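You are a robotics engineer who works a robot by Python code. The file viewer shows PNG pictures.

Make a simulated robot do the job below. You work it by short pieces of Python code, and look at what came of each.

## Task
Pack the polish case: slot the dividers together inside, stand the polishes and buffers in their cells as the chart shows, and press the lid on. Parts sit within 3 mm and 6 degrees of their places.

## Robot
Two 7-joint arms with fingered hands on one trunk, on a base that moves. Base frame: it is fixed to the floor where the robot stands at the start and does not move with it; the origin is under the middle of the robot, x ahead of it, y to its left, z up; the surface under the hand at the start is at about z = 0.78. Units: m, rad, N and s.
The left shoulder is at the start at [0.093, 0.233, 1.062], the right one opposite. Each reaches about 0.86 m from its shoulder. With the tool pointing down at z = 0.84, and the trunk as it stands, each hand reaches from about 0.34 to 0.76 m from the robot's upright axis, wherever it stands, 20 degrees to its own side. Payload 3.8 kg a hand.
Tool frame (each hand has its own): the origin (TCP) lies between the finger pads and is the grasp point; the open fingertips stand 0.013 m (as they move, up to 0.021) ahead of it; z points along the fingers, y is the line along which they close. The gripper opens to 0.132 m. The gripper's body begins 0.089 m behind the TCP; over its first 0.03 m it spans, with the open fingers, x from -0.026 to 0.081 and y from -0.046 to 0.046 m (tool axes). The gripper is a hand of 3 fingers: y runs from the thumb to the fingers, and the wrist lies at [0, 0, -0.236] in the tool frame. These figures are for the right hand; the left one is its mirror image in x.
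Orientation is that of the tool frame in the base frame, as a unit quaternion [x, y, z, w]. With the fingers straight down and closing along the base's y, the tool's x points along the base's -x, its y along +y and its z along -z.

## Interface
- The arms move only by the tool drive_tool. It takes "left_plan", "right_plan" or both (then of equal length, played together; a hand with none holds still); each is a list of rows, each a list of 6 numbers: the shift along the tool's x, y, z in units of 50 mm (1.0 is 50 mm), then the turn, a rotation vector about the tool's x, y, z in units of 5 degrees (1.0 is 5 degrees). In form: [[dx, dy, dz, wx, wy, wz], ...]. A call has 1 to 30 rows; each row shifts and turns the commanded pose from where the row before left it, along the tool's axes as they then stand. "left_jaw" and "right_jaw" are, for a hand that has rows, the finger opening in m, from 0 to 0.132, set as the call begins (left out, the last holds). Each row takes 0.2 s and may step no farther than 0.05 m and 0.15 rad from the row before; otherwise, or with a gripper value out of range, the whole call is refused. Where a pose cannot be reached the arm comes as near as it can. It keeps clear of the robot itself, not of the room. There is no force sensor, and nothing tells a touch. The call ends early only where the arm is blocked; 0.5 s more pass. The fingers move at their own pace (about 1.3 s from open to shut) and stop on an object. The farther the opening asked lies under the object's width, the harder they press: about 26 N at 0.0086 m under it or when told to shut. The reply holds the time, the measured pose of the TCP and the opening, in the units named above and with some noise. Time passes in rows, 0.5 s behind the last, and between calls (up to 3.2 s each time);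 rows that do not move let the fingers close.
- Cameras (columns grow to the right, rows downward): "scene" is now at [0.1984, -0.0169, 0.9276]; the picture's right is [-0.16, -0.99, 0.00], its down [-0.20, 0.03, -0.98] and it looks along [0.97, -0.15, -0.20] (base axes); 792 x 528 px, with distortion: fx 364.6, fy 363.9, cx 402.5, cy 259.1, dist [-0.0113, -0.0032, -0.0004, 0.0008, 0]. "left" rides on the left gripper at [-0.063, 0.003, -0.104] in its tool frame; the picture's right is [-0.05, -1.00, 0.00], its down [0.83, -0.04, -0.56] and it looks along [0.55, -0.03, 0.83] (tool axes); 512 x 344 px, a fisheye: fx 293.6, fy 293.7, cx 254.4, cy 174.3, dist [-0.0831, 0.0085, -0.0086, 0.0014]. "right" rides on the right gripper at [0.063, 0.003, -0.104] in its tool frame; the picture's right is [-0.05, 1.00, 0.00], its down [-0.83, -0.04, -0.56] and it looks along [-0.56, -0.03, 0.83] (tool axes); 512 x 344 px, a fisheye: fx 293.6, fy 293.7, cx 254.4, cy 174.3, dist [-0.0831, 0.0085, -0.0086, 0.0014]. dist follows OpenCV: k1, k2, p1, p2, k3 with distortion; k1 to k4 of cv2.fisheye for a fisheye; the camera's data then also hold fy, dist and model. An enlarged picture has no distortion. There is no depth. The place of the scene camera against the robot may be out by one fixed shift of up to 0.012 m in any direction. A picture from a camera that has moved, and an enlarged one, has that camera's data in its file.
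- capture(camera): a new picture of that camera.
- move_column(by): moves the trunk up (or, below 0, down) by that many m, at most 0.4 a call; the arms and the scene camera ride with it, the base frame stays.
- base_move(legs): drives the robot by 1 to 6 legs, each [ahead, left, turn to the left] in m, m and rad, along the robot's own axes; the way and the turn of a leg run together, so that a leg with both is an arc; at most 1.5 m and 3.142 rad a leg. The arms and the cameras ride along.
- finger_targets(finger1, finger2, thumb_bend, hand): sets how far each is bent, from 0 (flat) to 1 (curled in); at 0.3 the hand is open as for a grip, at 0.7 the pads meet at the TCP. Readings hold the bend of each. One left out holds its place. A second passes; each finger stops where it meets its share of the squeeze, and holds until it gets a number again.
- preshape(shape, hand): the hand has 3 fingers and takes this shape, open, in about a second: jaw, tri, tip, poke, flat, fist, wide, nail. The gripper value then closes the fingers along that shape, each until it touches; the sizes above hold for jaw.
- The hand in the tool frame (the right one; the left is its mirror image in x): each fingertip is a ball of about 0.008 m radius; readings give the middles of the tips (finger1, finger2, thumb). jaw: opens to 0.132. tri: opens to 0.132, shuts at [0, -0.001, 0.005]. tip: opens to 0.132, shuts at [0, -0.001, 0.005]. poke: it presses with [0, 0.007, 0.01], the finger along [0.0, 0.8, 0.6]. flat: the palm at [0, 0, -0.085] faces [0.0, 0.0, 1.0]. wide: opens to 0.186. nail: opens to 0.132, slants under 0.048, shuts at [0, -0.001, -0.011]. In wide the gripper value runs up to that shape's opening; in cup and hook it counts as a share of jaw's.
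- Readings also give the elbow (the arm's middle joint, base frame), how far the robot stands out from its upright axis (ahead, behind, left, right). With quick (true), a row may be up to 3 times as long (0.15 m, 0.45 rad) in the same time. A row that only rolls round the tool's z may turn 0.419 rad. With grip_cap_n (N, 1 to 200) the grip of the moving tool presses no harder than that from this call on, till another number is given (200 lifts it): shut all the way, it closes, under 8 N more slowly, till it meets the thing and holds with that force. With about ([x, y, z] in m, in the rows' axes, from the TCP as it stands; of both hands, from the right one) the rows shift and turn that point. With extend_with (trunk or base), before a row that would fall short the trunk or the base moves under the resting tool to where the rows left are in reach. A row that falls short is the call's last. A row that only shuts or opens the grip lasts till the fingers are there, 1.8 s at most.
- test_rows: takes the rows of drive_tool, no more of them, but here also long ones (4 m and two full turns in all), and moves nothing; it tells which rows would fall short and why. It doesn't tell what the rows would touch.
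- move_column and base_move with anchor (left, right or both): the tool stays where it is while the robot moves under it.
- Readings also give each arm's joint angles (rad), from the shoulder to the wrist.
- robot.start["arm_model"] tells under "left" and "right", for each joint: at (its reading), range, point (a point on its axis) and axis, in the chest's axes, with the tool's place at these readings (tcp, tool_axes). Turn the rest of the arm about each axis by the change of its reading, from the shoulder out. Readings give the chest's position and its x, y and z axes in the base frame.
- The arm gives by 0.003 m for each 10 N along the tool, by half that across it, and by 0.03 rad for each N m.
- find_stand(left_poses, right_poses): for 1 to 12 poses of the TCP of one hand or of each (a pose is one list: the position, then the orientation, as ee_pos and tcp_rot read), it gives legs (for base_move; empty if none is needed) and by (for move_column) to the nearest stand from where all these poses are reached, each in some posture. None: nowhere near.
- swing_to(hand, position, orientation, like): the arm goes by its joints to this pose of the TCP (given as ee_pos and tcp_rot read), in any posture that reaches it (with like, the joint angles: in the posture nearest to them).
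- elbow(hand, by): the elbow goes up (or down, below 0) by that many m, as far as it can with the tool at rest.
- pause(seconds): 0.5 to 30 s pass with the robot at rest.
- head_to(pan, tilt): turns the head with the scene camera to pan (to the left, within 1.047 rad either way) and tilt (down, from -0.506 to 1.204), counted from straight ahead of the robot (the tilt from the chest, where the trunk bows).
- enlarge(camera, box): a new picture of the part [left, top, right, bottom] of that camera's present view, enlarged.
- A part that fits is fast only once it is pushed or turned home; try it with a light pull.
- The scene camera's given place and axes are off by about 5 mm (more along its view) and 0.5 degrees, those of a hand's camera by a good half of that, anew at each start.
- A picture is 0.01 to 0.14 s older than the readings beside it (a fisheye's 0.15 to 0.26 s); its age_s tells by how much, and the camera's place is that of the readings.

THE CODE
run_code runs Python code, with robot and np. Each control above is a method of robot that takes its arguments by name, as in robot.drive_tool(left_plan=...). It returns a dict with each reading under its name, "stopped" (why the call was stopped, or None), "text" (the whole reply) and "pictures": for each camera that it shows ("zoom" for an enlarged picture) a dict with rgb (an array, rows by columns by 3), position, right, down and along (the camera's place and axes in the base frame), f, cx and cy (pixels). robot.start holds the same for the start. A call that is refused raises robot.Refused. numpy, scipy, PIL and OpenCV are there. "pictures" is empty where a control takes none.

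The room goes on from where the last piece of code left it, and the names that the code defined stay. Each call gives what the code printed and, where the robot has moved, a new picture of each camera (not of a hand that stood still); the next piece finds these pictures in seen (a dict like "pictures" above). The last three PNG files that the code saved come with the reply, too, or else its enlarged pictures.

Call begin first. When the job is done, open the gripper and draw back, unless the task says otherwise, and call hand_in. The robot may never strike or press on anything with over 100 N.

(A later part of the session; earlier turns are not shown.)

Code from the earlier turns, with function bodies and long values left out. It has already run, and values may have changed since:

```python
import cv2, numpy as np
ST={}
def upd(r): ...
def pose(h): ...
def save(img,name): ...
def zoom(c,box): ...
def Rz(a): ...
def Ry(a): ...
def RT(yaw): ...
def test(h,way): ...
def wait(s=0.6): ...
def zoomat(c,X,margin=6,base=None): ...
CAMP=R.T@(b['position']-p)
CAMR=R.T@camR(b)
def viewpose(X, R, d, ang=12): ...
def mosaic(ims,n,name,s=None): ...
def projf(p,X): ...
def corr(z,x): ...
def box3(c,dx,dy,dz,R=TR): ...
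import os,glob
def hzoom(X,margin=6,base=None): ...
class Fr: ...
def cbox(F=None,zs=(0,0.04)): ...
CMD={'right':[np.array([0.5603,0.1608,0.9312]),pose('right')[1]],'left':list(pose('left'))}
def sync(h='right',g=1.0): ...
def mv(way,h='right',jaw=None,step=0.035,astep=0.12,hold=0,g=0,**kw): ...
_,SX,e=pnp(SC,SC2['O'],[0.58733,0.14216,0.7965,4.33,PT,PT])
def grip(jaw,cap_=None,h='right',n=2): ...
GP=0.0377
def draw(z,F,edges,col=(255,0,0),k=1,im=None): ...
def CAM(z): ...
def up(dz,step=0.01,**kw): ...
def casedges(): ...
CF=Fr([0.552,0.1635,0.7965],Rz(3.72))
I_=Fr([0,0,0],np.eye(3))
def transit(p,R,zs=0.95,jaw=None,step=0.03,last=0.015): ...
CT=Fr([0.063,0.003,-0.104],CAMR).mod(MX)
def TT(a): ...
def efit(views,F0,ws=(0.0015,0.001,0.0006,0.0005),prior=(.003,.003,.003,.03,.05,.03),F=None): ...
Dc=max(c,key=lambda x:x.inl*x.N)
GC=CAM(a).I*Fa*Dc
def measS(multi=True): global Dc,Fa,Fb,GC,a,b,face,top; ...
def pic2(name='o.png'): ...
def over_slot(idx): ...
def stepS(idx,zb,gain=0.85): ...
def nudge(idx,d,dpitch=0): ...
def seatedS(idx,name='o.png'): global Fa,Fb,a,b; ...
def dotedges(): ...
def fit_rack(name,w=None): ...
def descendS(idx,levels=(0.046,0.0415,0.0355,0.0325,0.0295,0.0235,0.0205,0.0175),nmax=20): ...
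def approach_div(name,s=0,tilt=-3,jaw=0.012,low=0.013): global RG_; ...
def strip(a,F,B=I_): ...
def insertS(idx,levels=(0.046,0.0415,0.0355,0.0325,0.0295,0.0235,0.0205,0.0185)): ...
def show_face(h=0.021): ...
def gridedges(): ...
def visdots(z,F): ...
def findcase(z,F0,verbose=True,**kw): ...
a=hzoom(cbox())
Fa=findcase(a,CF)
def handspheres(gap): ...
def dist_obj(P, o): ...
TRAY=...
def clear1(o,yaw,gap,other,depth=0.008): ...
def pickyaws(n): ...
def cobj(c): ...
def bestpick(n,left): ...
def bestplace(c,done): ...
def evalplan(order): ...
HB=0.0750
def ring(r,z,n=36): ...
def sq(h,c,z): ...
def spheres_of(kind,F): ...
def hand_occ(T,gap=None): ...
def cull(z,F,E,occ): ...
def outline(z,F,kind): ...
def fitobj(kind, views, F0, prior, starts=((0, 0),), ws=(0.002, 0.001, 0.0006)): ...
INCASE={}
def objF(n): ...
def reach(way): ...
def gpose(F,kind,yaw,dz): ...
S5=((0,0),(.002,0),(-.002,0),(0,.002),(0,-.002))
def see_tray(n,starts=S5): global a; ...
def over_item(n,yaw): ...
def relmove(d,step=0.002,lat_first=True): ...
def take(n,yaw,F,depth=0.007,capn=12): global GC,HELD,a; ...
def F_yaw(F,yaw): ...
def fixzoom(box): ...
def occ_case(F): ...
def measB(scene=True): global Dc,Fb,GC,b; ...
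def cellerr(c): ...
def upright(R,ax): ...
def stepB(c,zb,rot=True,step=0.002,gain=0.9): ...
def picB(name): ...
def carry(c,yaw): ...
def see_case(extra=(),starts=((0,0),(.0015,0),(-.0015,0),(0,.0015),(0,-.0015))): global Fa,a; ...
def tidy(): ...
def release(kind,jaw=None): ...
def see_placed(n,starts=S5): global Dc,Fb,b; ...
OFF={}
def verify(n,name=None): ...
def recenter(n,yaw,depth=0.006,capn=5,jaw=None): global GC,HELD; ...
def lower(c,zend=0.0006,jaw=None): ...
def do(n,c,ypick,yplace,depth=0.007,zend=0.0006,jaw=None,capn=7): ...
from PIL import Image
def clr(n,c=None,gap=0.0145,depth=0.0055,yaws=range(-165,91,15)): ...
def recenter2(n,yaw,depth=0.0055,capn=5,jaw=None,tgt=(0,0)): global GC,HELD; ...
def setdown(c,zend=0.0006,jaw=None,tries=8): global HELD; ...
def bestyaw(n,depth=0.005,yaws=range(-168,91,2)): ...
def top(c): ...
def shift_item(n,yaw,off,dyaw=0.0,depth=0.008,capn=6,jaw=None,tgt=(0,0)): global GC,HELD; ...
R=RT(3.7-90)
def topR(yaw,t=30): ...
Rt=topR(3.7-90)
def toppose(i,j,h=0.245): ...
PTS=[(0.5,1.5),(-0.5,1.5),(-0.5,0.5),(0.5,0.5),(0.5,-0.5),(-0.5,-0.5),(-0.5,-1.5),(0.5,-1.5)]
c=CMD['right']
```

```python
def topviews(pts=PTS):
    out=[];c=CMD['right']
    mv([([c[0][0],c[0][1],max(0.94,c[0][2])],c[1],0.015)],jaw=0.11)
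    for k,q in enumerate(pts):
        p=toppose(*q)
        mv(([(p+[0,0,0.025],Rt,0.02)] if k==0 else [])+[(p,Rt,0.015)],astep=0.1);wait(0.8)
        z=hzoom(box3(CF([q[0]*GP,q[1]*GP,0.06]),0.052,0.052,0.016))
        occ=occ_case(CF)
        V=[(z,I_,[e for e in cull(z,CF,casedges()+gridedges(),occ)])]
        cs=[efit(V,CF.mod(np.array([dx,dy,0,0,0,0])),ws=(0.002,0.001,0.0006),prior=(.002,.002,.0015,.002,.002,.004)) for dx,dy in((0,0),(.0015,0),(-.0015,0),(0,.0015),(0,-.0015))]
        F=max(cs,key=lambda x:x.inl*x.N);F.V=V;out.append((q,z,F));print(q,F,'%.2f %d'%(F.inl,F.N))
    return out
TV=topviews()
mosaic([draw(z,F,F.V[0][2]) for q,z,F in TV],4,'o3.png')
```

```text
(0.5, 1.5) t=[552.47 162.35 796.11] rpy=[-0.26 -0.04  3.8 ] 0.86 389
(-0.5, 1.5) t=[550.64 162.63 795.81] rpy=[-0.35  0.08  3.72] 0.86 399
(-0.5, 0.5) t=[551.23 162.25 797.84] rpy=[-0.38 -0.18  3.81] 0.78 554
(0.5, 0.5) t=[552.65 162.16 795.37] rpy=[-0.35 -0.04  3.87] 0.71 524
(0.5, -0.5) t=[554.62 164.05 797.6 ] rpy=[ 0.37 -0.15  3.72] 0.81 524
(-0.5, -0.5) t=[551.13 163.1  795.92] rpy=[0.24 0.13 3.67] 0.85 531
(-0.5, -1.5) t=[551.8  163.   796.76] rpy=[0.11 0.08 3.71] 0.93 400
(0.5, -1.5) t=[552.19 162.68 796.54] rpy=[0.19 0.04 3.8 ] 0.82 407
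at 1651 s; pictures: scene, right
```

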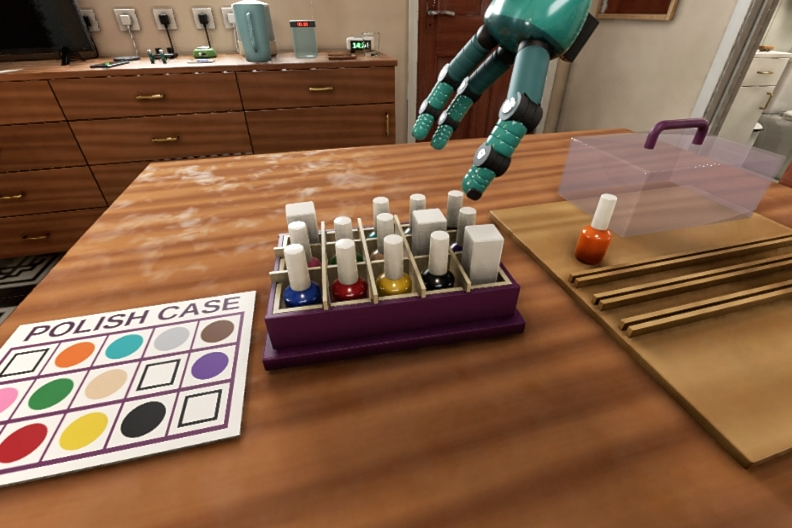

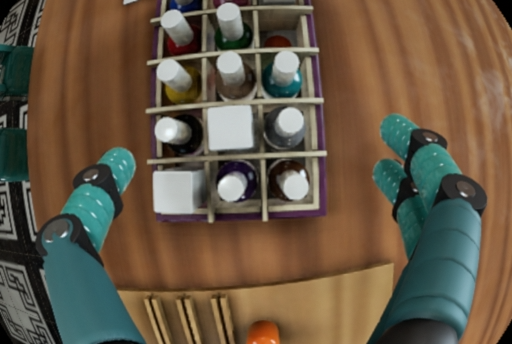

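```python
def topfit(TV,names=None):
    out={}
    for n,c in INCASE.items():
        if names and n not in names: continue
        kind=TRAY[n][0];H=HB+(0.0008 if kind=='bot' else -0.0005)
        vs=[(z,F,[spheres_of(TRAY[m][0],F*Fr([q[0]*GP,q[1]*GP,HB],np.eye(3))) for m,q in INCASE.items() if m!=n and False]) for q0,z,F in TV if abs(q0[0]-c[0])<0.6 and abs(q0[1]-c[1])<0.6]
        low=lambda F:(F([[c[0]*GP+x,c[1]*GP+y,zz] for x in(-.012,.012) for y in(-.012,.012) for zz in(.0,.012)]),np.full(8,0.012))
        o=OFF.get(n,np.zeros(3))/1000
        D=fitobj(kind,vs,Fr([c[0]*GP+o[0],c[1]*GP+o[1],H],np.eye(3)),(.003,.003,.0004,.002,.002,1e-5 if kind=='bot' else .05),S5)
        out[n]=D;print('%-7s'%n,c,((D.t-[c[0]*GP,c[1]*GP,H])*1000).round(1),'yaw %.1f'%np.degrees(np.arctan2(D.R[1,0],D.R[0,0])),'inl %.2f N %d'%(D.inl,D.N),' before',OFF.get(n))
    return out
TF=topfit(TV)
def topdraw(k,TV,TF):
    q,z,F=TV[k];im=np.ascontiguousarray(z['rgb']).copy()
    for n,D in TF.items():
        c=INCASE[n]
        if abs(q[0]-c[0])<0.6 and abs(q[1]-c[1])<0.6:
            P=np.array([[.0075*np.cos(t),.0075*np.sin(t),0] for t in np.linspace(0,6.28,24)]) if TRAY[n][0]=='bot' else np.array([[x,y,0] for x in np.linspace(-.0125,.0125,8) for y in np.linspace(-.0125,.0125,8) if max(abs(x),abs(y))>.012])
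            for u in projf(z,(F*D)(P)): cv2.circle(im,tuple(int(round(v)) for v in u),1,(255,0,0),-1)
            u=projf(z,F([[c[0]*GP,c[1]*GP,D.t[2]]]))[0];cv2.drawMarker(im,tuple(int(round(v)) for v in u),(0,0,255),cv2.MARKER_CROSS,12,1)
    for A,B in F.V[0][2]:
        u=projf(z,F([(np.array(A)+B)/2]))[0];cv2.circle(im,tuple(int(round(v)) for v in u),1,(0,255,0),-1)
    return im
ims=[cv2.resize(topdraw(k,TV,TF),(512,512)) for k in (0,1,6,7)]
Image.fromarray(np.vstack([np.hstack([ims[1],ims[0]]),np.hstack([ims[2],ims[3]])])).save('o4.png');print(TV[0][1]['rgb'].shape)
```

```text
purple  (0, -2) [-0.2  0.7  0.3] yaw -0.0 inl 0.89 N 303  before [0. 0. 0.]
bmid    (-1, -2) [ 1.3 -0.4  0.9] yaw -3.0 inl 0.71 N 99  before [0. 0. 0.]
blue    (-1, 2) [1.  0.5 0.2] yaw 0.0 inl 0.79 N 150  before [-0.8  0.5  1.8]
bfar    (0, -1) [ 0.7 -1.3  0.7] yaw 0.8 inl 0.60 N 367  before [ 0.5 -1.2 -1.5]
black   (-1, -1) [-0.1 -0.   0.1] yaw 0.0 inl 0.75 N 299  before [-0.1 -0.3  0.8]
yellow  (-1, 0) [ 1.  -0.1  0.7] yaw 0.0 inl 0.82 N 308  before [ 0.9 -0.2  0.8]
beige   (0, 0) [1.8 0.4 0.1] yaw 0.0 inl 0.72 N 561  before [1.8 0.5 0.9]
grey    (1, -1) [-1.1  1.2 -0.7] yaw 0.0 inl 0.68 N 253  before [-1.2  1.   0.8]
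red     (-1, 1) [ 1.7 -0.3  0.2] yaw 0.0 inl 0.73 N 304  before [ 1.3 -0.   0.9]
pink    (0, 2) [ 0.4 -0.3  0.2] yaw 0.0 inl 0.85 N 305  before [-0.1  0.   1. ]
green   (0, 1) [ 1.8 -0.7  0. ] yaw 0.0 inl 0.82 N 604  before [ 1.7 -0.4  0.9]
teal    (1, 0) [-1.8 -0.8  0.6] yaw -0.0 inl 0.72 N 252  before [-1.7 -0.7  1. ]
brown   (1, -2) [ 0.  -0.   0.5] yaw -0.0 inl 0.89 N 150  before [-0.1 -0.2  1. ]
bright  (1, 2) [-0.6 -1.5  1.7] yaw 4.8 inl 0.91 N 102  before [-0.5 -1.1 -1. ]
(512, 512, 3)
at 1651 s; pictures: o4.png
```

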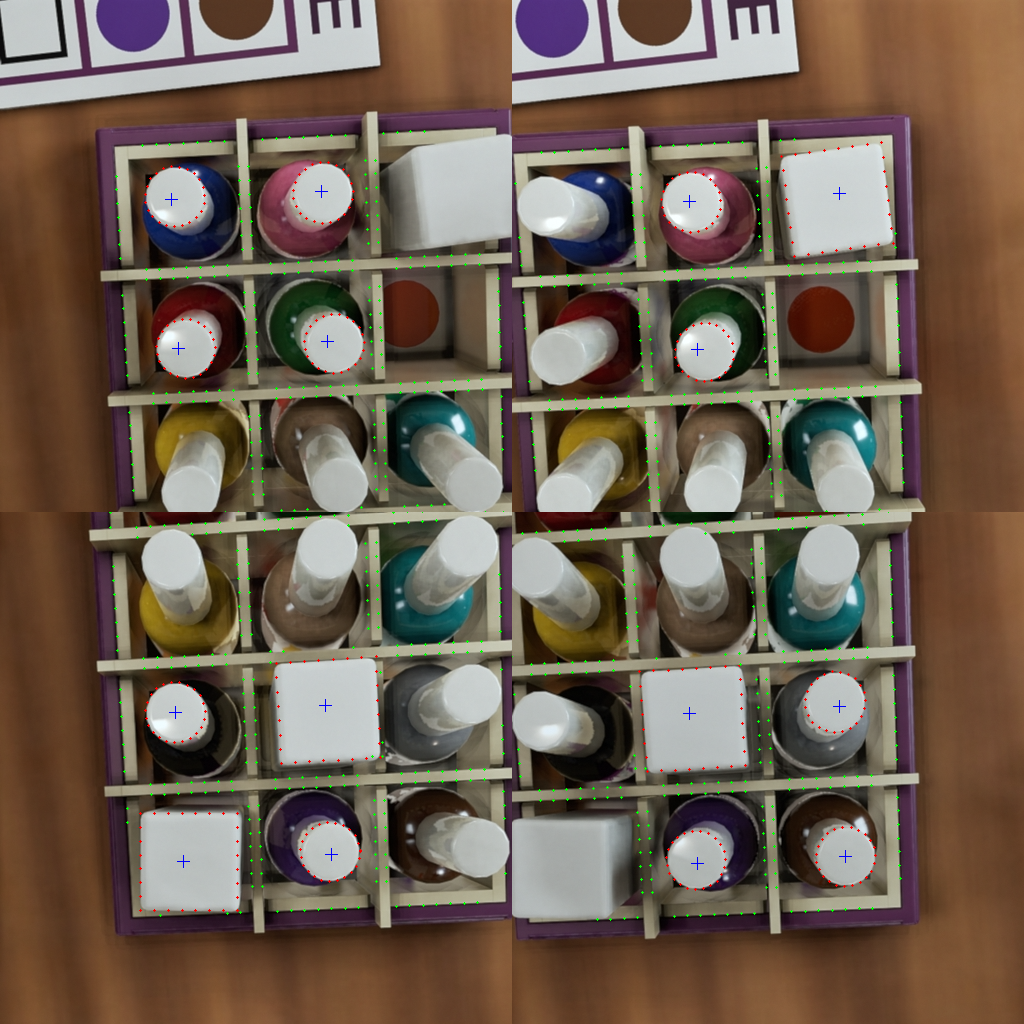

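```python
for n,D in TF.items(): c=INCASE[n];OFF[n]=((D.t-[c[0]*GP,c[1]*GP,HB])*1000).round(1)
def shift_buf(n,yaw,off,dyaw,depth=0.008,capn=6,jaw=0.032,zs=0.93):
    global GC,HELD,Dc
    c=INCASE[n];kind='buf';R=RT(3.7+yaw+dyaw)
    foot=np.array([c[0]*GP+off[0],c[1]*GP+off[1],0]);D=Fr(foot+[0,0,HB],Rz(dyaw))
    transit(CF(D.t+[0,0,0.03]),R,zs=zs,jaw=jaw)
    for dz in(0.015,0.003,0):
        wait(0.7);see_case();relmove((Fa*D).t+[0,0,0.0047-depth+dz]-TT(a).t,0.002)
    for k in range(7):
        wait(0.7);see_case();g=TT(a).I*Fa*D;print('in tool',g)
        if (abs(g.t[0])<0.0004 and abs(g.t[1])<0.001) or k==6: break
        relmove(TT(a).R@np.r_[g.t[:2],0]*[1,1,0],0.001,False)
    GC=CT.I*g;HELD=n;del INCASE[n]
    def look():
        wait(0.7);see_case([lambda a:spheres_of(kind,CAM(a)*GC)]);return Fa.I*CAM(a)
    def held(C):
        z=hzoom(box3((CAM(a)*GC).t-[0,0,0.01],0.022,0.022,0.018));V=[(z,CAM(z)*C.I,[hand_occ(TT(z))]+occ_case(CAM(z)*C.I))]
        D1=fitobj(kind,V,C*GC,(.002,.002,.0005,.004,.004,.1),[(0,0,y) for y in(0,.04,-.04,.08,-.08)],ws=(0.0015,0.001,0.0006))
        yw=np.degrees(np.arctan2(D1.R[1,0],D1.R[0,0]));print('  held: top',((D1.t-[c[0]*GP,c[1]*GP,HB])*1000).round(1),'yaw %.1f inl %.2f N %d'%(yw,D1.inl,D1.N))
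        save(draw(z,CAM(z)*C.I*D1,D1.V[0][2]),'o2.png');return D1,yw
    grip(0.0,capn,n=5);C=look();fc=C.I(foot);held(C)
    up(0.002,0.001);goal=np.array([c[0]*GP,c[1]*GP,0.0005])
    for k in range(3):
        C=look();D1,yw=held(C);GC=C.I*D1
        if abs(yw)<1: break
        cm=CMD['right'];mv([(cm[0],Rz(-yw)@cm[1])],astep=0.02)
    for k in range(10):
        C=look();e=C(fc)-goal;print('  foot err',(e*1000).round(1),'inl %.2f'%Fa.inl)
        if np.linalg.norm(e[:2])<0.0005+0.00005*k and e[2]<0.0005: break
        if np.abs(e).max()>0.006: raise RuntimeError('check')
        if e[2]<-0.0005: fc=C.I(C(fc)*[1,1,0]);up(0.0012,0.001)
        relmove(-(Fa.R@e)*0.9,0.001)
    held(C)
    release(kind,jaw);INCASE[HELD]=c;HELD=None
    up(0.014,0.002);up(0.026,0.008);wait(0.5);sync()
shift_buf('bright',0,(-0.0006,-0.0015),4.9)
OFF['bright']=np.zeros(3);TV1=topviews([(0.9,1.9)]);TF1=topfit(TV1,['bright']);Image.fromarray(topdraw(0,TV1,TF1)).save('o4.png')
```

```text
in tool t=[-0.95  1.07 -3.15] rpy=[-179.89    0.13  179.96]
in tool t=[ 0.39 -0.11 -3.3 ] rpy=[-179.85    0.06  179.95]
gap 0.0241 [[0.0128, 0.0192, 0.005], [-0.0117, 0.0195, 0.0047], [0.0001, -0.019, 0.0034]]
  held: top [-1.2 -1.1  0.7] yaw 7.5 inl 0.79 N 66
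  held: top [-1.5 -1.8  2.1] yaw 4.9 inl 0.92 N 62
  held: top [-2.1 -0.4  2.1] yaw 0.3 inl 0.94 N 66
  foot err [-1.1 -0.1  0.4] inl 0.83
  foot err [-0.2 -1.3  1.4] inl 0.80
  foot err [ 0.4  0.8 -0.5] inl 0.80
  foot err [ 0.3 -0.3  1.2] inl 0.78
  foot err [ 0.1 -0.2  0.1] inl 0.80
  held: top [-0.4  0.   1.4] yaw 1.6 inl 0.79 N 72
gap 0.0336 [[0.0117, 0.0241, 0.0046], [-0.0119, 0.0237, 0.0052], [-0.0005, -0.0259, 0.0039]]
(0.9, 1.9) t=[551.07 162.44 796.75] rpy=[-0.03  0.15  3.76] 0.79 315
bright  (1, 2) [ 0.7 -0.1  1.7] yaw 1.2 inl 0.64 N 44  before [0. 0. 0.]
at 1690 s; pictures: scene, right, o2.png, o4.png
```

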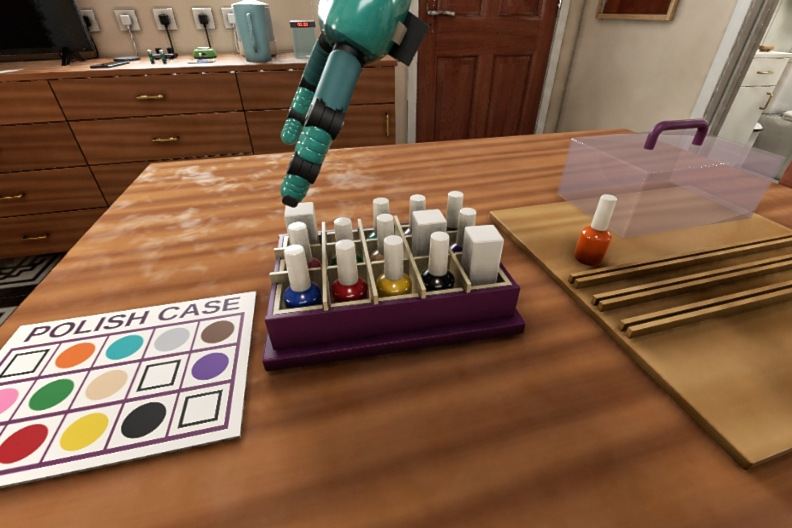

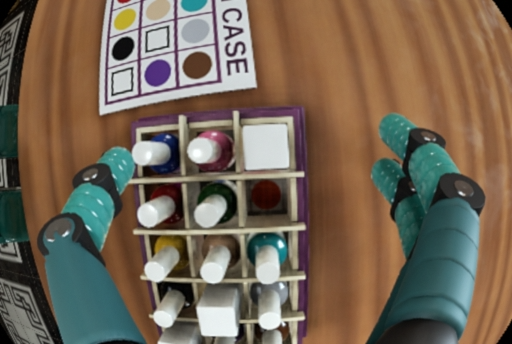

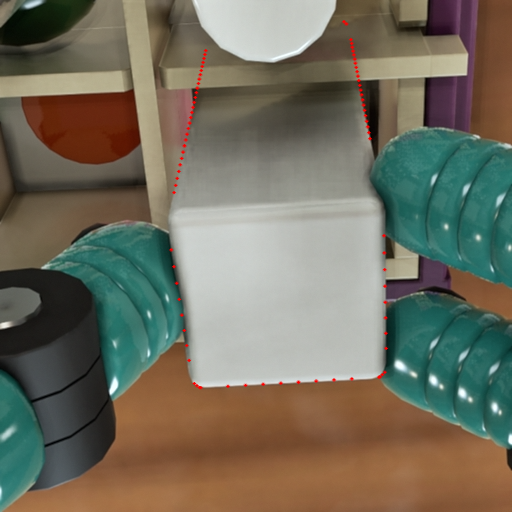

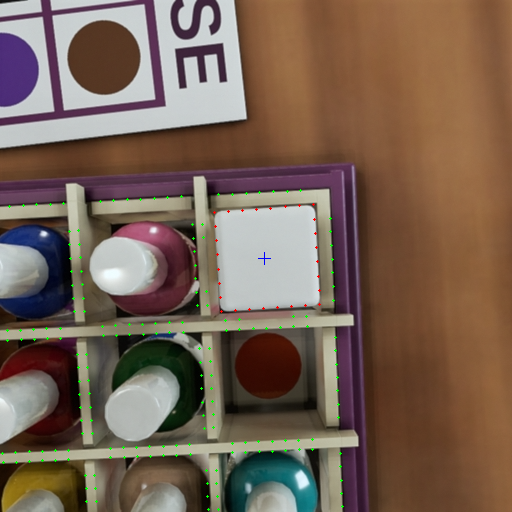

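```python
OFF['bright']=np.array([0.7,-0.1,0])
T_=top(clr('orange',(1,1),yaws=range(-168,91,2)));print(T_)
upd(robot.head_to(pan=-0.6,tilt=0.55))
F=over_item('orange',-41.3)
if F.inl<0.7: raise RuntimeError('poor view')
take('orange',-41.3,F,depth=0.005,capn=7)
if GC.inl<0.7 or ST['right_finger_gap']<0.002: raise RuntimeError('grip doubtful')
carry((1,1),T_[0][1]);print(CT*GC)
for f in ('o1.png','o4.png'): os.remove(f)
```

```text
[(4.6, -124), (4.3, -122), (3.9, -126), (3.6, -120), (3.2, -128), (2.9, -118)]
orange seen t=[581.02 -66.27 865.6 ] rpy=[-0. -0.  0.] shift [0.4 0.1 0.6] inl 0.99 N 128
orange seen t=[581.88 -66.09 866.21] rpy=[ 0. -0.  0.] shift [0.9 0.2 1.2] inl 0.98 N 114
   in tool [-0.2  3.  17.7]
orange seen t=[582.65 -67.17 866.21] rpy=[ 0. -0.  0.] shift [ 0.8 -1.1  1.2] inl 0.90 N 110
   in tool [0.1 3.  2.4]
orange seen t=[581.34 -65.87 865.65] rpy=[-0. -0.  0.] shift [-1.3  1.3  0.6] inl 0.87 N 116
   in tool [-0.2  1.5  0. ]
orange seen t=[581.12 -66.48 866.03] rpy=[ 0. -0.  0.] shift [-0.2 -0.6  1. ] inl 0.94 N 112
   in tool [ 1.2  2.4 -1. ]
gap 0.0039 [[0.0126, 0.0103, 0.0062], [-0.0124, 0.0086, 0.0053], [0.0003, -0.0129, 0.0034]]
held t=[ 1.05  1.36 -2.04] rpy=[178.19  -0.2  138.37] inl 0.92 N 92 gap 0.0036
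  case t=[551.81 163.81 796.35] rpy=[-0.01 -0.    3.71] inl 0.80 | slip t=[-0.26 -0.08  0.14] rpy=[-0.09 -0.86  0.  ] inl 0.73 N 183
  bottom [ 1.6  0.6 65.6] tilt [-0.1  0.8] 
  case t=[551.23 162.15 796.69] rpy=[-0.02 -0.01  3.76] inl 0.80 | slip t=[0.04 0.05 0.13] rpy=[0.01 0.11 0.  ] inl 0.72 N 173
  bottom [ 1.3 -0.8 49.3] tilt [-0.1  0.3] 
t=[ 1.2   1.2  -2.32] rpy=[178.11   0.55 138.34]
at 1718 s; pictures: scene, right, o2.png
```

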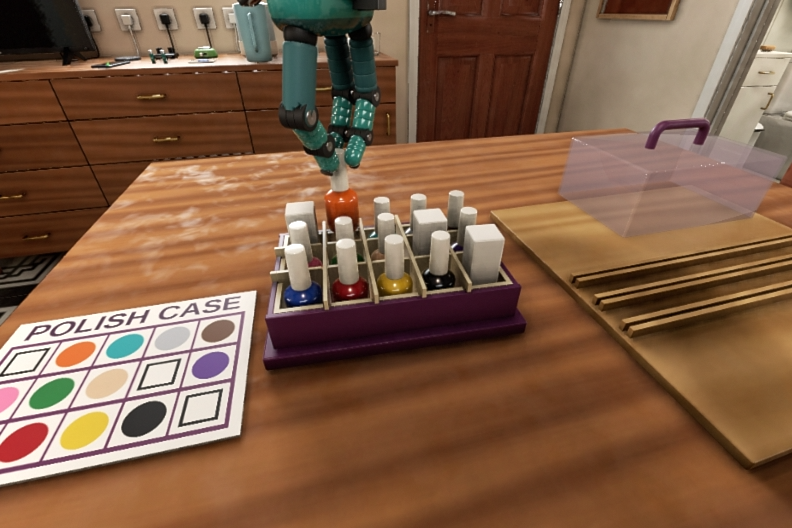

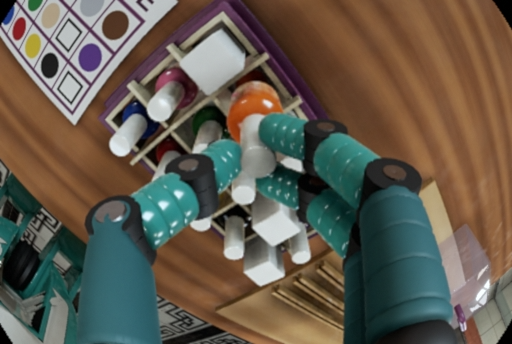

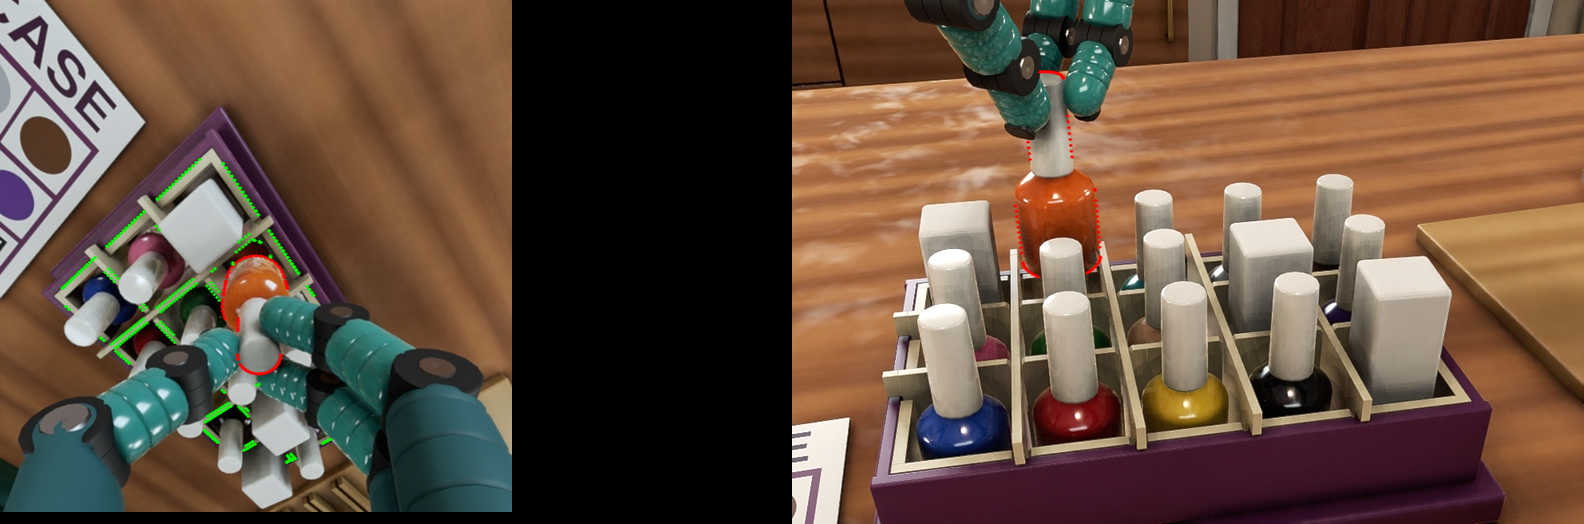

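```python
print(clr('orange',(1,1),gap=0.013,depth=0.0065,yaws=[-128,-124,-120]));tidy();lower((1,1),zend=0.0016,jaw=0.0135)
```

```text
{-128: np.float64(3.2), -124: np.float64(4.6), -120: np.float64(3.6)}
  bottom [ 1.3 -0.8 49.3] tilt [-0.1  0.3] 
  case t=[552.19 164.55 796.46] rpy=[-0.02 -0.01  3.63] inl 0.81 | slip t=[ 0.09 -0.14 -0.26] rpy=[0.03 0.01 0.  ] inl 0.70 N 174
  bottom [-0.7 -0.5 47. ] tilt [-0.2  0.2] 
  case t=[552.28 163.44 796.39] rpy=[-0.   -0.01  3.73] inl 0.80 | slip t=[0.02 0.06 0.1 ] rpy=[-0.04  0.03 -0.  ] inl 0.70 N 172
  bottom [-0.5 -0.7 40.4] tilt [-0.2  0.2] 
  case t=[551.21 163.36 796.97] rpy=[-0.03 -0.    3.68] inl 0.77 | slip t=[ 0.05  0.16 -0.02] rpy=[-0.11  0.09 -0.  ] inl 0.72 N 145
  bottom [ 0.5  0.2 28.7] tilt [-0.   0.1] 
  case t=[552.13 164.09 796.03] rpy=[-0.01  0.01  3.66] inl 0.74 | slip t=[-0.05 -0.1  -0.05] rpy=[ 0.07 -0.27 -0.  ] inl 0.66 N 119
  bottom [ 0.7 -0.6  9.6] tilt [-0.2  0.3] 
  case t=[552.5  163.66 795.76] rpy=[-0.01  0.02  3.72] inl 0.78 | slip t=[0.   0.03 0.08] rpy=[-0.1  -0.11  0.  ] inl 0.75 N 111
  bottom [-0.3  1.1  5.2] tilt [0.  0.5] 
  case t=[551.38 163.1  795.85] rpy=[-0.02  0.01  3.67] inl 0.80 | slip t=[-0.02 -0.02 -0.02] rpy=[ 0.03 -0.06 -0.  ] inl 0.74 N 107
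  bottom [-0.4 -0.7  4.1] tilt [-0.   0.5] 
  bottom [ 0.1 -1.   4.1] tilt [-0.   0.5] 
  case t=[551.8  163.78 795.67] rpy=[-0.02  0.    3.65] inl 0.79 | slip t=[ 0.    0.06 -0.02] rpy=[-0.12 -0.07  0.  ] inl 0.69 N 105
  bottom [-0.4 -0.8  1.7] tilt [0.  0.6] 
  case t=[551.7  163.75 795.75] rpy=[-0.03  0.01  3.63] inl 0.79 | slip t=[ 0.01  0.02 -0.02] rpy=[0.   0.01 0.  ] inl 0.67 N 106
  bottom [-0.4 -0.8  1.6] tilt [0.  0.6] 
gap 0.0141 [[0.0121, 0.0142, 0.0062], [-0.0119, 0.0141, 0.0054], [0.0005, -0.0156, 0.0042]]
PLACED orange (1, 1) top offset [-1.2  0.3  0.9] [-0.   0.1 -0. ] inl 0.88 N 94
at 1740 s; pictures: scene, right, o3.png
```

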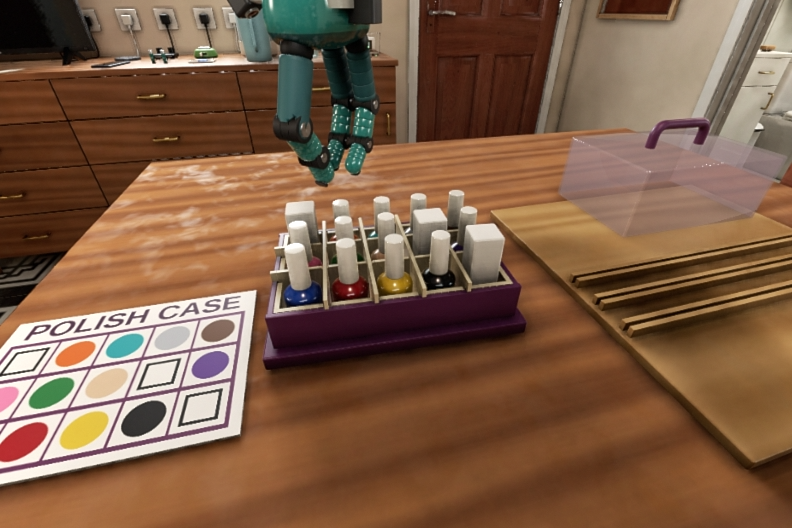

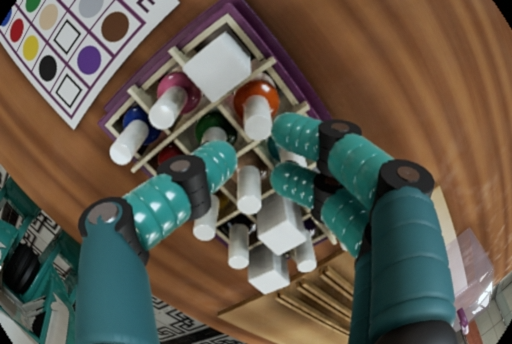

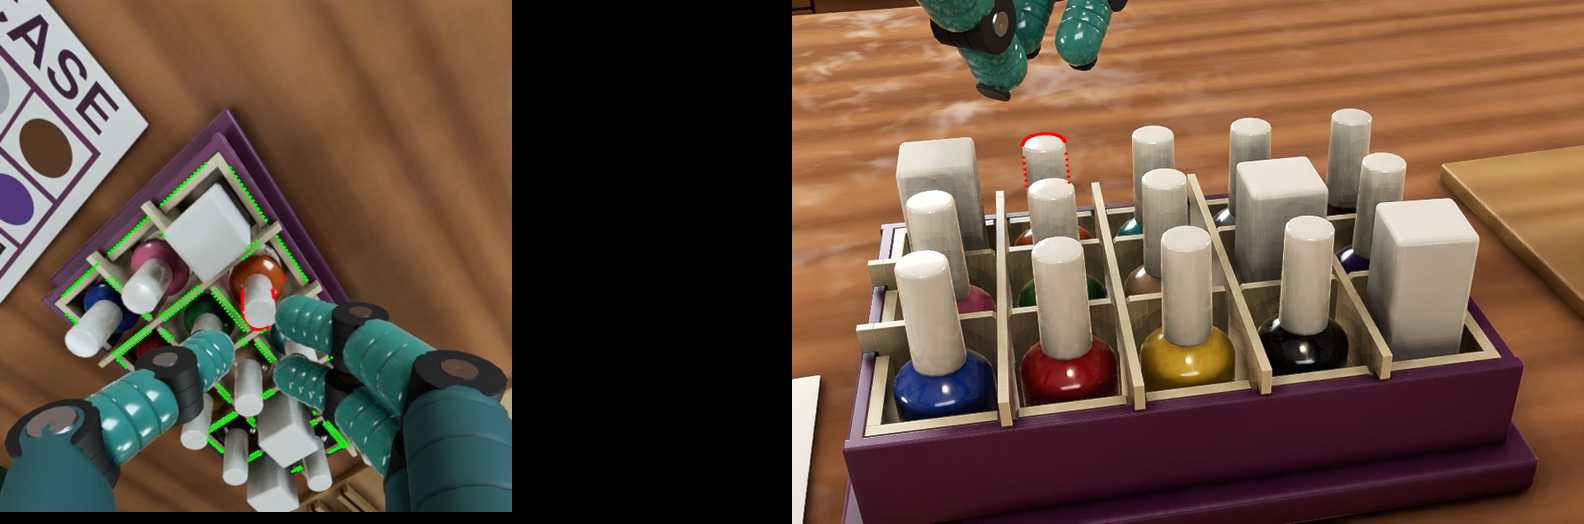

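```python
TV=topviews([(0.5,1.5),(-0.5,1.5),(-0.5,0.5),(0.5,0.5),(0.5,-0.5),(-0.5,-0.5),(-0.9,-1.9),(-0.5,-1.5),(0.5,-1.5)]);TF=topfit(TV)
mv([(toppose(0,1.2,0.36),Rt,0.02)]);wait(0.8)
z1=hzoom(cbox(zs=(0.0,0.075)));z2=zoom('right',[110,0,400,290])
Image.fromarray(np.hstack([z1['rgb'],cv2.resize(z2['rgb'],(z1['rgb'].shape[1],z1['rgb'].shape[0]))])).save('o4.png');os.remove('o3.png')
```

```text
(0.5, 1.5) t=[552.28 162.32 797.51] rpy=[-0.02 -0.02  3.71] 0.80 394
(-0.5, 1.5) t=[552.71 163.32 797.  ] rpy=[-0.22  0.04  3.72] 0.64 423
(-0.5, 0.5) t=[552.65 163.78 798.33] rpy=[-0.28 -0.15  3.77] 0.68 537
(0.5, 0.5) t=[551.48 161.06 797.36] rpy=[0.01 0.14 3.71] 0.77 518
(0.5, -0.5) t=[554.64 163.48 796.42] rpy=[ 0.18 -0.36  3.8 ] 0.79 523
(-0.5, -0.5) t=[551.63 162.24 796.56] rpy=[0.18 0.2  3.75] 0.83 530
(-0.9, -1.9) t=[552.7  161.05 795.64] rpy=[-0.14  0.19  3.73] 0.95 299
(-0.5, -1.5) t=[552.28 161.97 796.51] rpy=[0.12 0.06 3.7 ] 0.92 400
(0.5, -1.5) t=[551.57 162.18 796.65] rpy=[ 0.26 -0.08  3.9 ] 0.86 416
purple  (0, -2) [-0.3  0.7  0.2] yaw -0.0 inl 0.86 N 304  before [-0.2  0.7  1.1]
bmid    (-1, -2) [ 1.2 -0.4  1. ] yaw -3.4 inl 0.67 N 136  before [ 1.3 -0.4  0.4]
blue    (-1, 2) [0.9 0.6 0.3] yaw -0.0 inl 0.77 N 150  before [1.  0.5 1. ]
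bfar    (0, -1) [ 0.8 -1.3  0.4] yaw 0.6 inl 0.53 N 361  before [ 0.7 -1.3  0.2]
black   (-1, -1) [-0.1 -0.   0.4] yaw -0.0 inl 0.85 N 299  before [-0.1 -0.   0.9]
yellow  (-1, 0) [ 0.9 -0.   0.5] yaw 0.0 inl 0.90 N 299  before [ 1.  -0.1  1.5]
beige   (0, 0) [ 1.8  0.5 -0.3] yaw 0.0 inl 0.72 N 554  before [1.8 0.4 0.9]
grey    (1, -1) [-1.1  1.1 -0.4] yaw 0.0 inl 0.65 N 265  before [-1.1  1.2  0.1]
red     (-1, 1) [ 1.5 -0.1 -0.5] yaw 0.0 inl 0.74 N 296  before [ 1.7 -0.3  1. ]
pink    (0, 2) [ 0.3 -0.  -0.2] yaw 0.0 inl 0.83 N 307  before [ 0.4 -0.3  1. ]
green   (0, 1) [ 1.8 -0.4 -0.4] yaw 0.0 inl 0.75 N 605  before [ 1.8 -0.7  0.8]
teal    (1, 0) [-1.4 -0.7 -0.5] yaw -0.0 inl 0.67 N 276  before [-1.8 -0.8  1.4]
brown   (1, -2) [0.  0.  0.8] yaw -0.0 inl 0.87 N 156  before [ 0.  -0.   1.3]
bright  (1, 2) [ 0.5 -0.3  1.7] yaw 1.0 inl 0.90 N 97  before [ 0.7 -0.1  0. ]
orange  (1, 1) [-1.1  0.4  0.5] yaw 0.0 inl 0.88 N 304  before [-1.2  0.3  0.9]
at 1761 s; pictures: scene, right, o4.png
```

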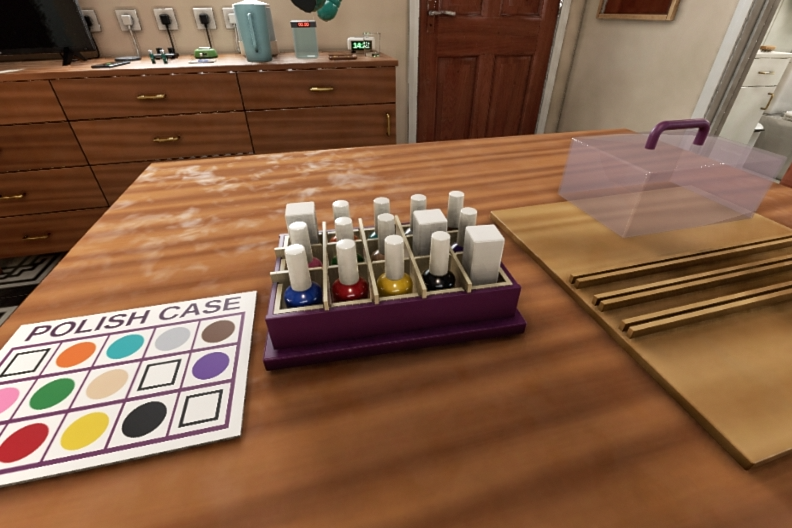

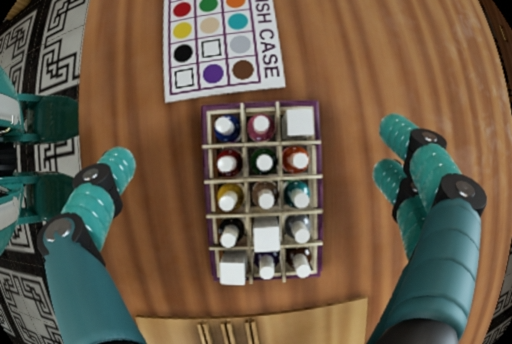

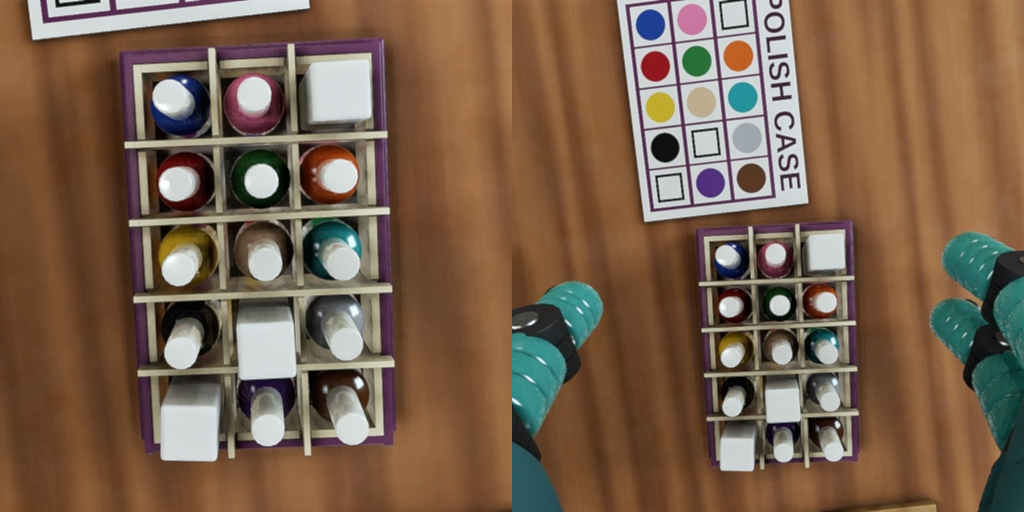

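```python
upd(robot.head_to(pan=-0.62,tilt=0.3));wait(0.8)
LF=Fr([0.699,-0.229,0.79],Rz(7.2))
def lbox(F,hx=0.0685,hy=0.1065,z0=0,z1=0.086): return F([[x,y,z] for x in(-hx,hx) for y in(-hy,hy) for z in(z0,z1)])
zb=corr(zoomat('scene',np.vstack([lbox(LF),LF([[0,0,0.125]])])),SX)
print(zb['rgb'].shape);save(zb['rgb'],'o1.png')
zc=corr(zoomat('scene',box3(LF([-0.0685,0.1065,0.02]),0.04,0.04,0.03)),SX);save(zc['rgb'],'o2.png');os.remove('o4.png')
```

```text
(524, 792, 3)
at 1763 s; pictures: scene, o1.png, o2.png
```

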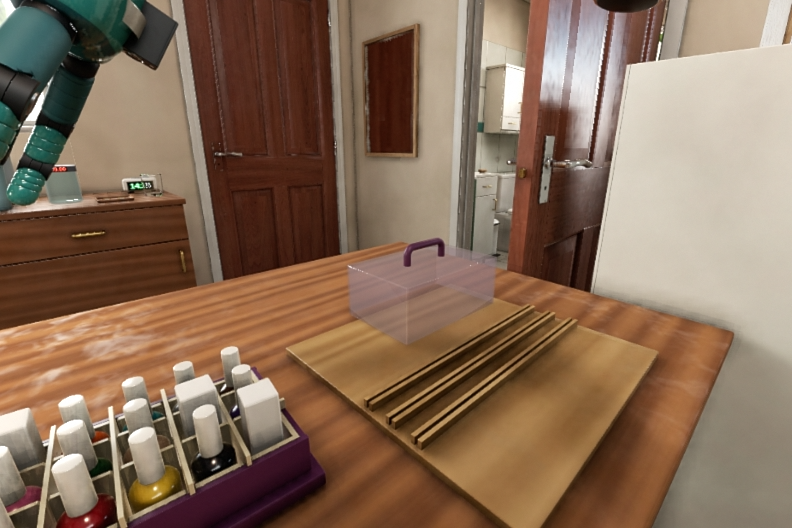

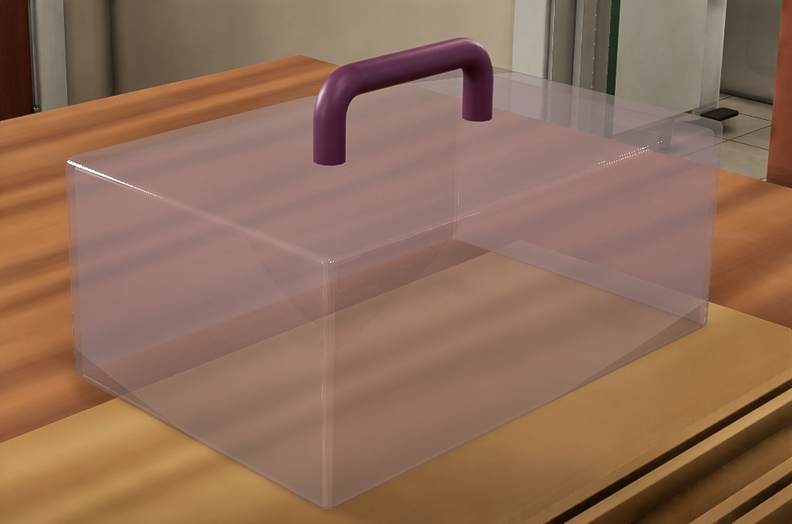

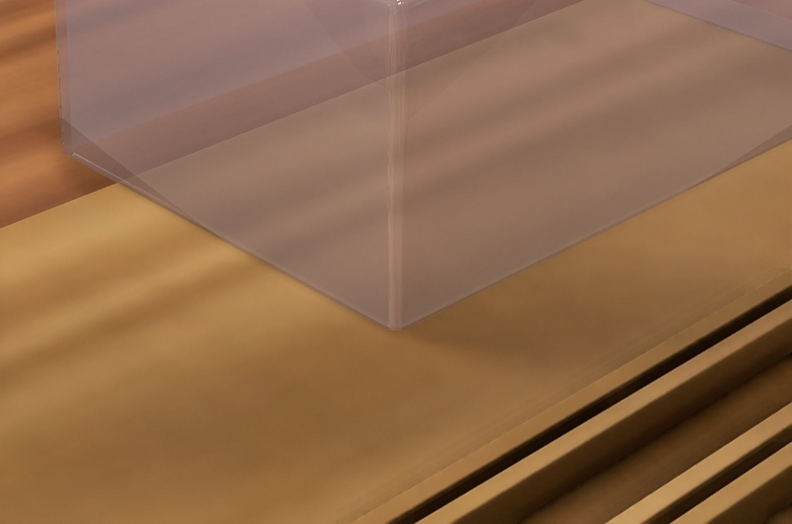

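```python
print(pose('right')[0],pose('left')[0])
upd(robot.move_column(by=-0.045));sync();print(pose('right')[0],pose('left')[0],ST.get('chest_pos'))
Rl=RT(7.2-90);Rp=RT(3.72-90)
print(test('right',[([0.6,0,1.02],Rl),([0.699,-0.229,0.98],Rl),([0.699,-0.229,0.90],Rl),([0.699,-0.229,1.02],Rl),([0.552,0.1635,1.02],Rp),([0.552,0.1635,0.90],Rp)])[:700])
```

```text
[0.5459 0.2042 1.0335] [0.4997 0.5395 1.1409]
[0.5468 0.2046 0.9909] [0.4991 0.539  1.0954] None
every row is in reach
right fingertips at the last pose, as now bent (base frame): [[0.615, 0.18, 0.894], [0.616, 0.156, 0.894], [0.489, 0.159, 0.895]]
at 1764 s; pictures: scene, right, left
```

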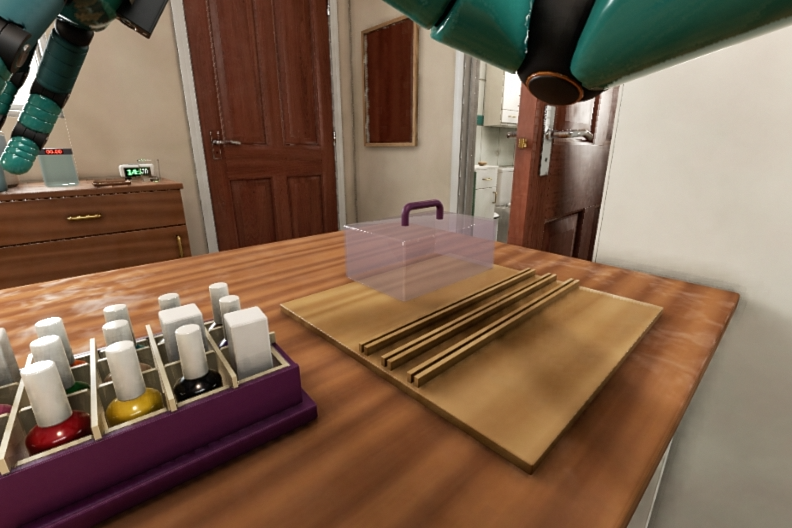

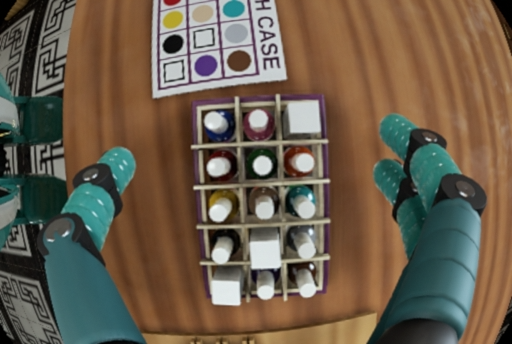

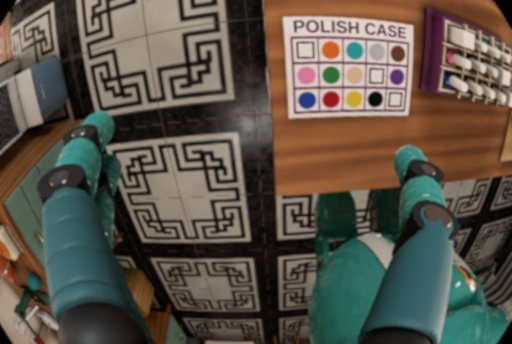

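```python
Rtl=topR(7.2-90)
W=[(LF([0,0,0.33])-Rtl@CAMP,Rtl),(LF([0,0.0,0.20]),Rl),(viewpose(LF([0,0,0.05]),RT(-20),0.30,ang=0),RT(-20))]
print([w[0] for w in W])
reach([([0.6,0,1.02],Rl)]+W)
LV=[]
mv([([0.6,0,1.02],Rtl,0.025)])
for p,R in W:
    mv([(p,R,0.02)],astep=0.1);wait(0.8);LV.append(hzoom(lbox(LF)))
def ledges(hx,hy,H,m=0.004):
    E=[]
    for z in(0,H):
        for s in(-1,1): E+=[([s*hx,-hy+m,z],[s*hx,hy-m,z]),([-hx+m,s*hy,z],[hx-m,s*hy,z])]
    for sx in(-1,1):
        for sy in(-1,1): E.append(([sx*hx,sy*hy,m],[sx*hx,sy*hy,H-m]))
    return E
Image.fromarray(np.hstack([z['rgb'] for z in LV])).save('o1.png');os.remove('o2.png')
```

```text
[array([ 0.6963, -0.2319,  0.998 ]), array([ 0.699, -0.229,  0.99 ]), array([ 0.6038, -0.188 ,  0.9848])]
Traceback (most recent call last):
  File "code136", line 4, in <module>
    reach([([0.6,0,1.02],Rl)]+W)
    ~~~~~^^^^^^^^^^^^^^^^^^^^^^^
  File "code87", line 53, in reach
    if not t.startswith('every'): raise RuntimeError(t[:300])
                                  ^^^^^^^^^^^^^^^^^^^^^^^^^^^
RuntimeError: right hand would fall short: row 4, 5 (row 4: the arm is stretched; short by 0.044 m and 0.087 rad; another posture of the arm reaches the last pose; with extend_with the robot looks for a place from which the rows are in reach)
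right fingertips at the last pose, as now bent (base frame): [[0.615, -
at 1764 s; pictures: scene
```

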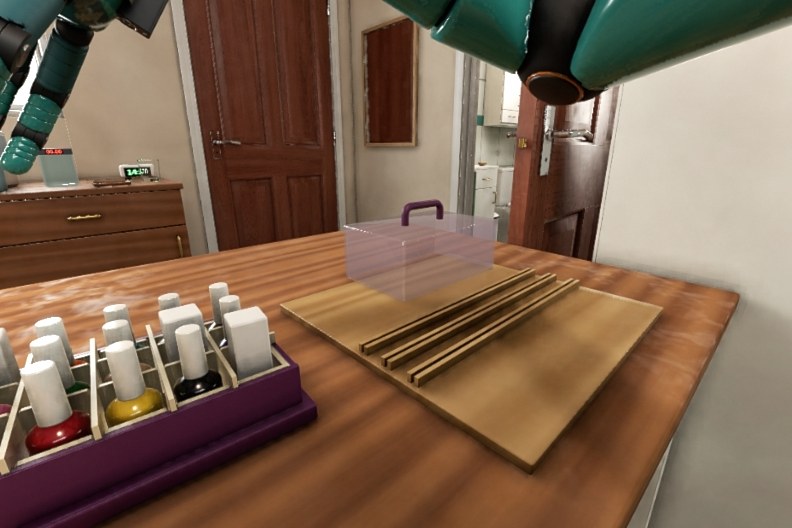

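```python
W=[(viewpose(LF([0,0,0.05]),RT(-45),0.29,ang=0),RT(-45)),(viewpose(LF([0,0,0.05]),RT(20),0.29,ang=0),RT(20)),(viewpose(LF([0,0,0.05]),Rl,0.29,ang=0),Rl),(LF([0,0.0,0.20]),Rl)]
print([w[0] for w in W])
reach([([0.6,0,1.02],Rl)]+W)
LV=[]
mv([([0.6,0,1.02],Rl,0.025)],astep=0.1)
for p,R in W:
    mv([(p,R,0.02)],astep=0.1);wait(0.8);LV.append(hzoom(lbox(LF)))
def ledges(hx,hy,H,m=0.004):
    E=[]
    for z in(0,H):
        for s in(-1,1): E+=[([s*hx,-hy+m,z],[s*hx,hy-m,z]),([-hx+m,s*hy,z],[hx-m,s*hy,z])]
    for sx in(-1,1):
        for sy in(-1,1): E.append(([sx*hx,sy*hy,m],[sx*hx,sy*hy,H-m]))
    return E
ims=[z['rgb'] for z in LV];Image.fromarray(np.vstack([np.hstack(ims[:2]),np.hstack(ims[2:])])).save('o1.png')
```

```text
[array([ 0.6338, -0.1557,  0.9765]), array([ 0.605 , -0.2572,  0.9765]), array([ 0.6924, -0.1311,  0.9765]), array([ 0.699, -0.229,  0.99 ])]
at 1780 s; pictures: scene, right, o1.png
```

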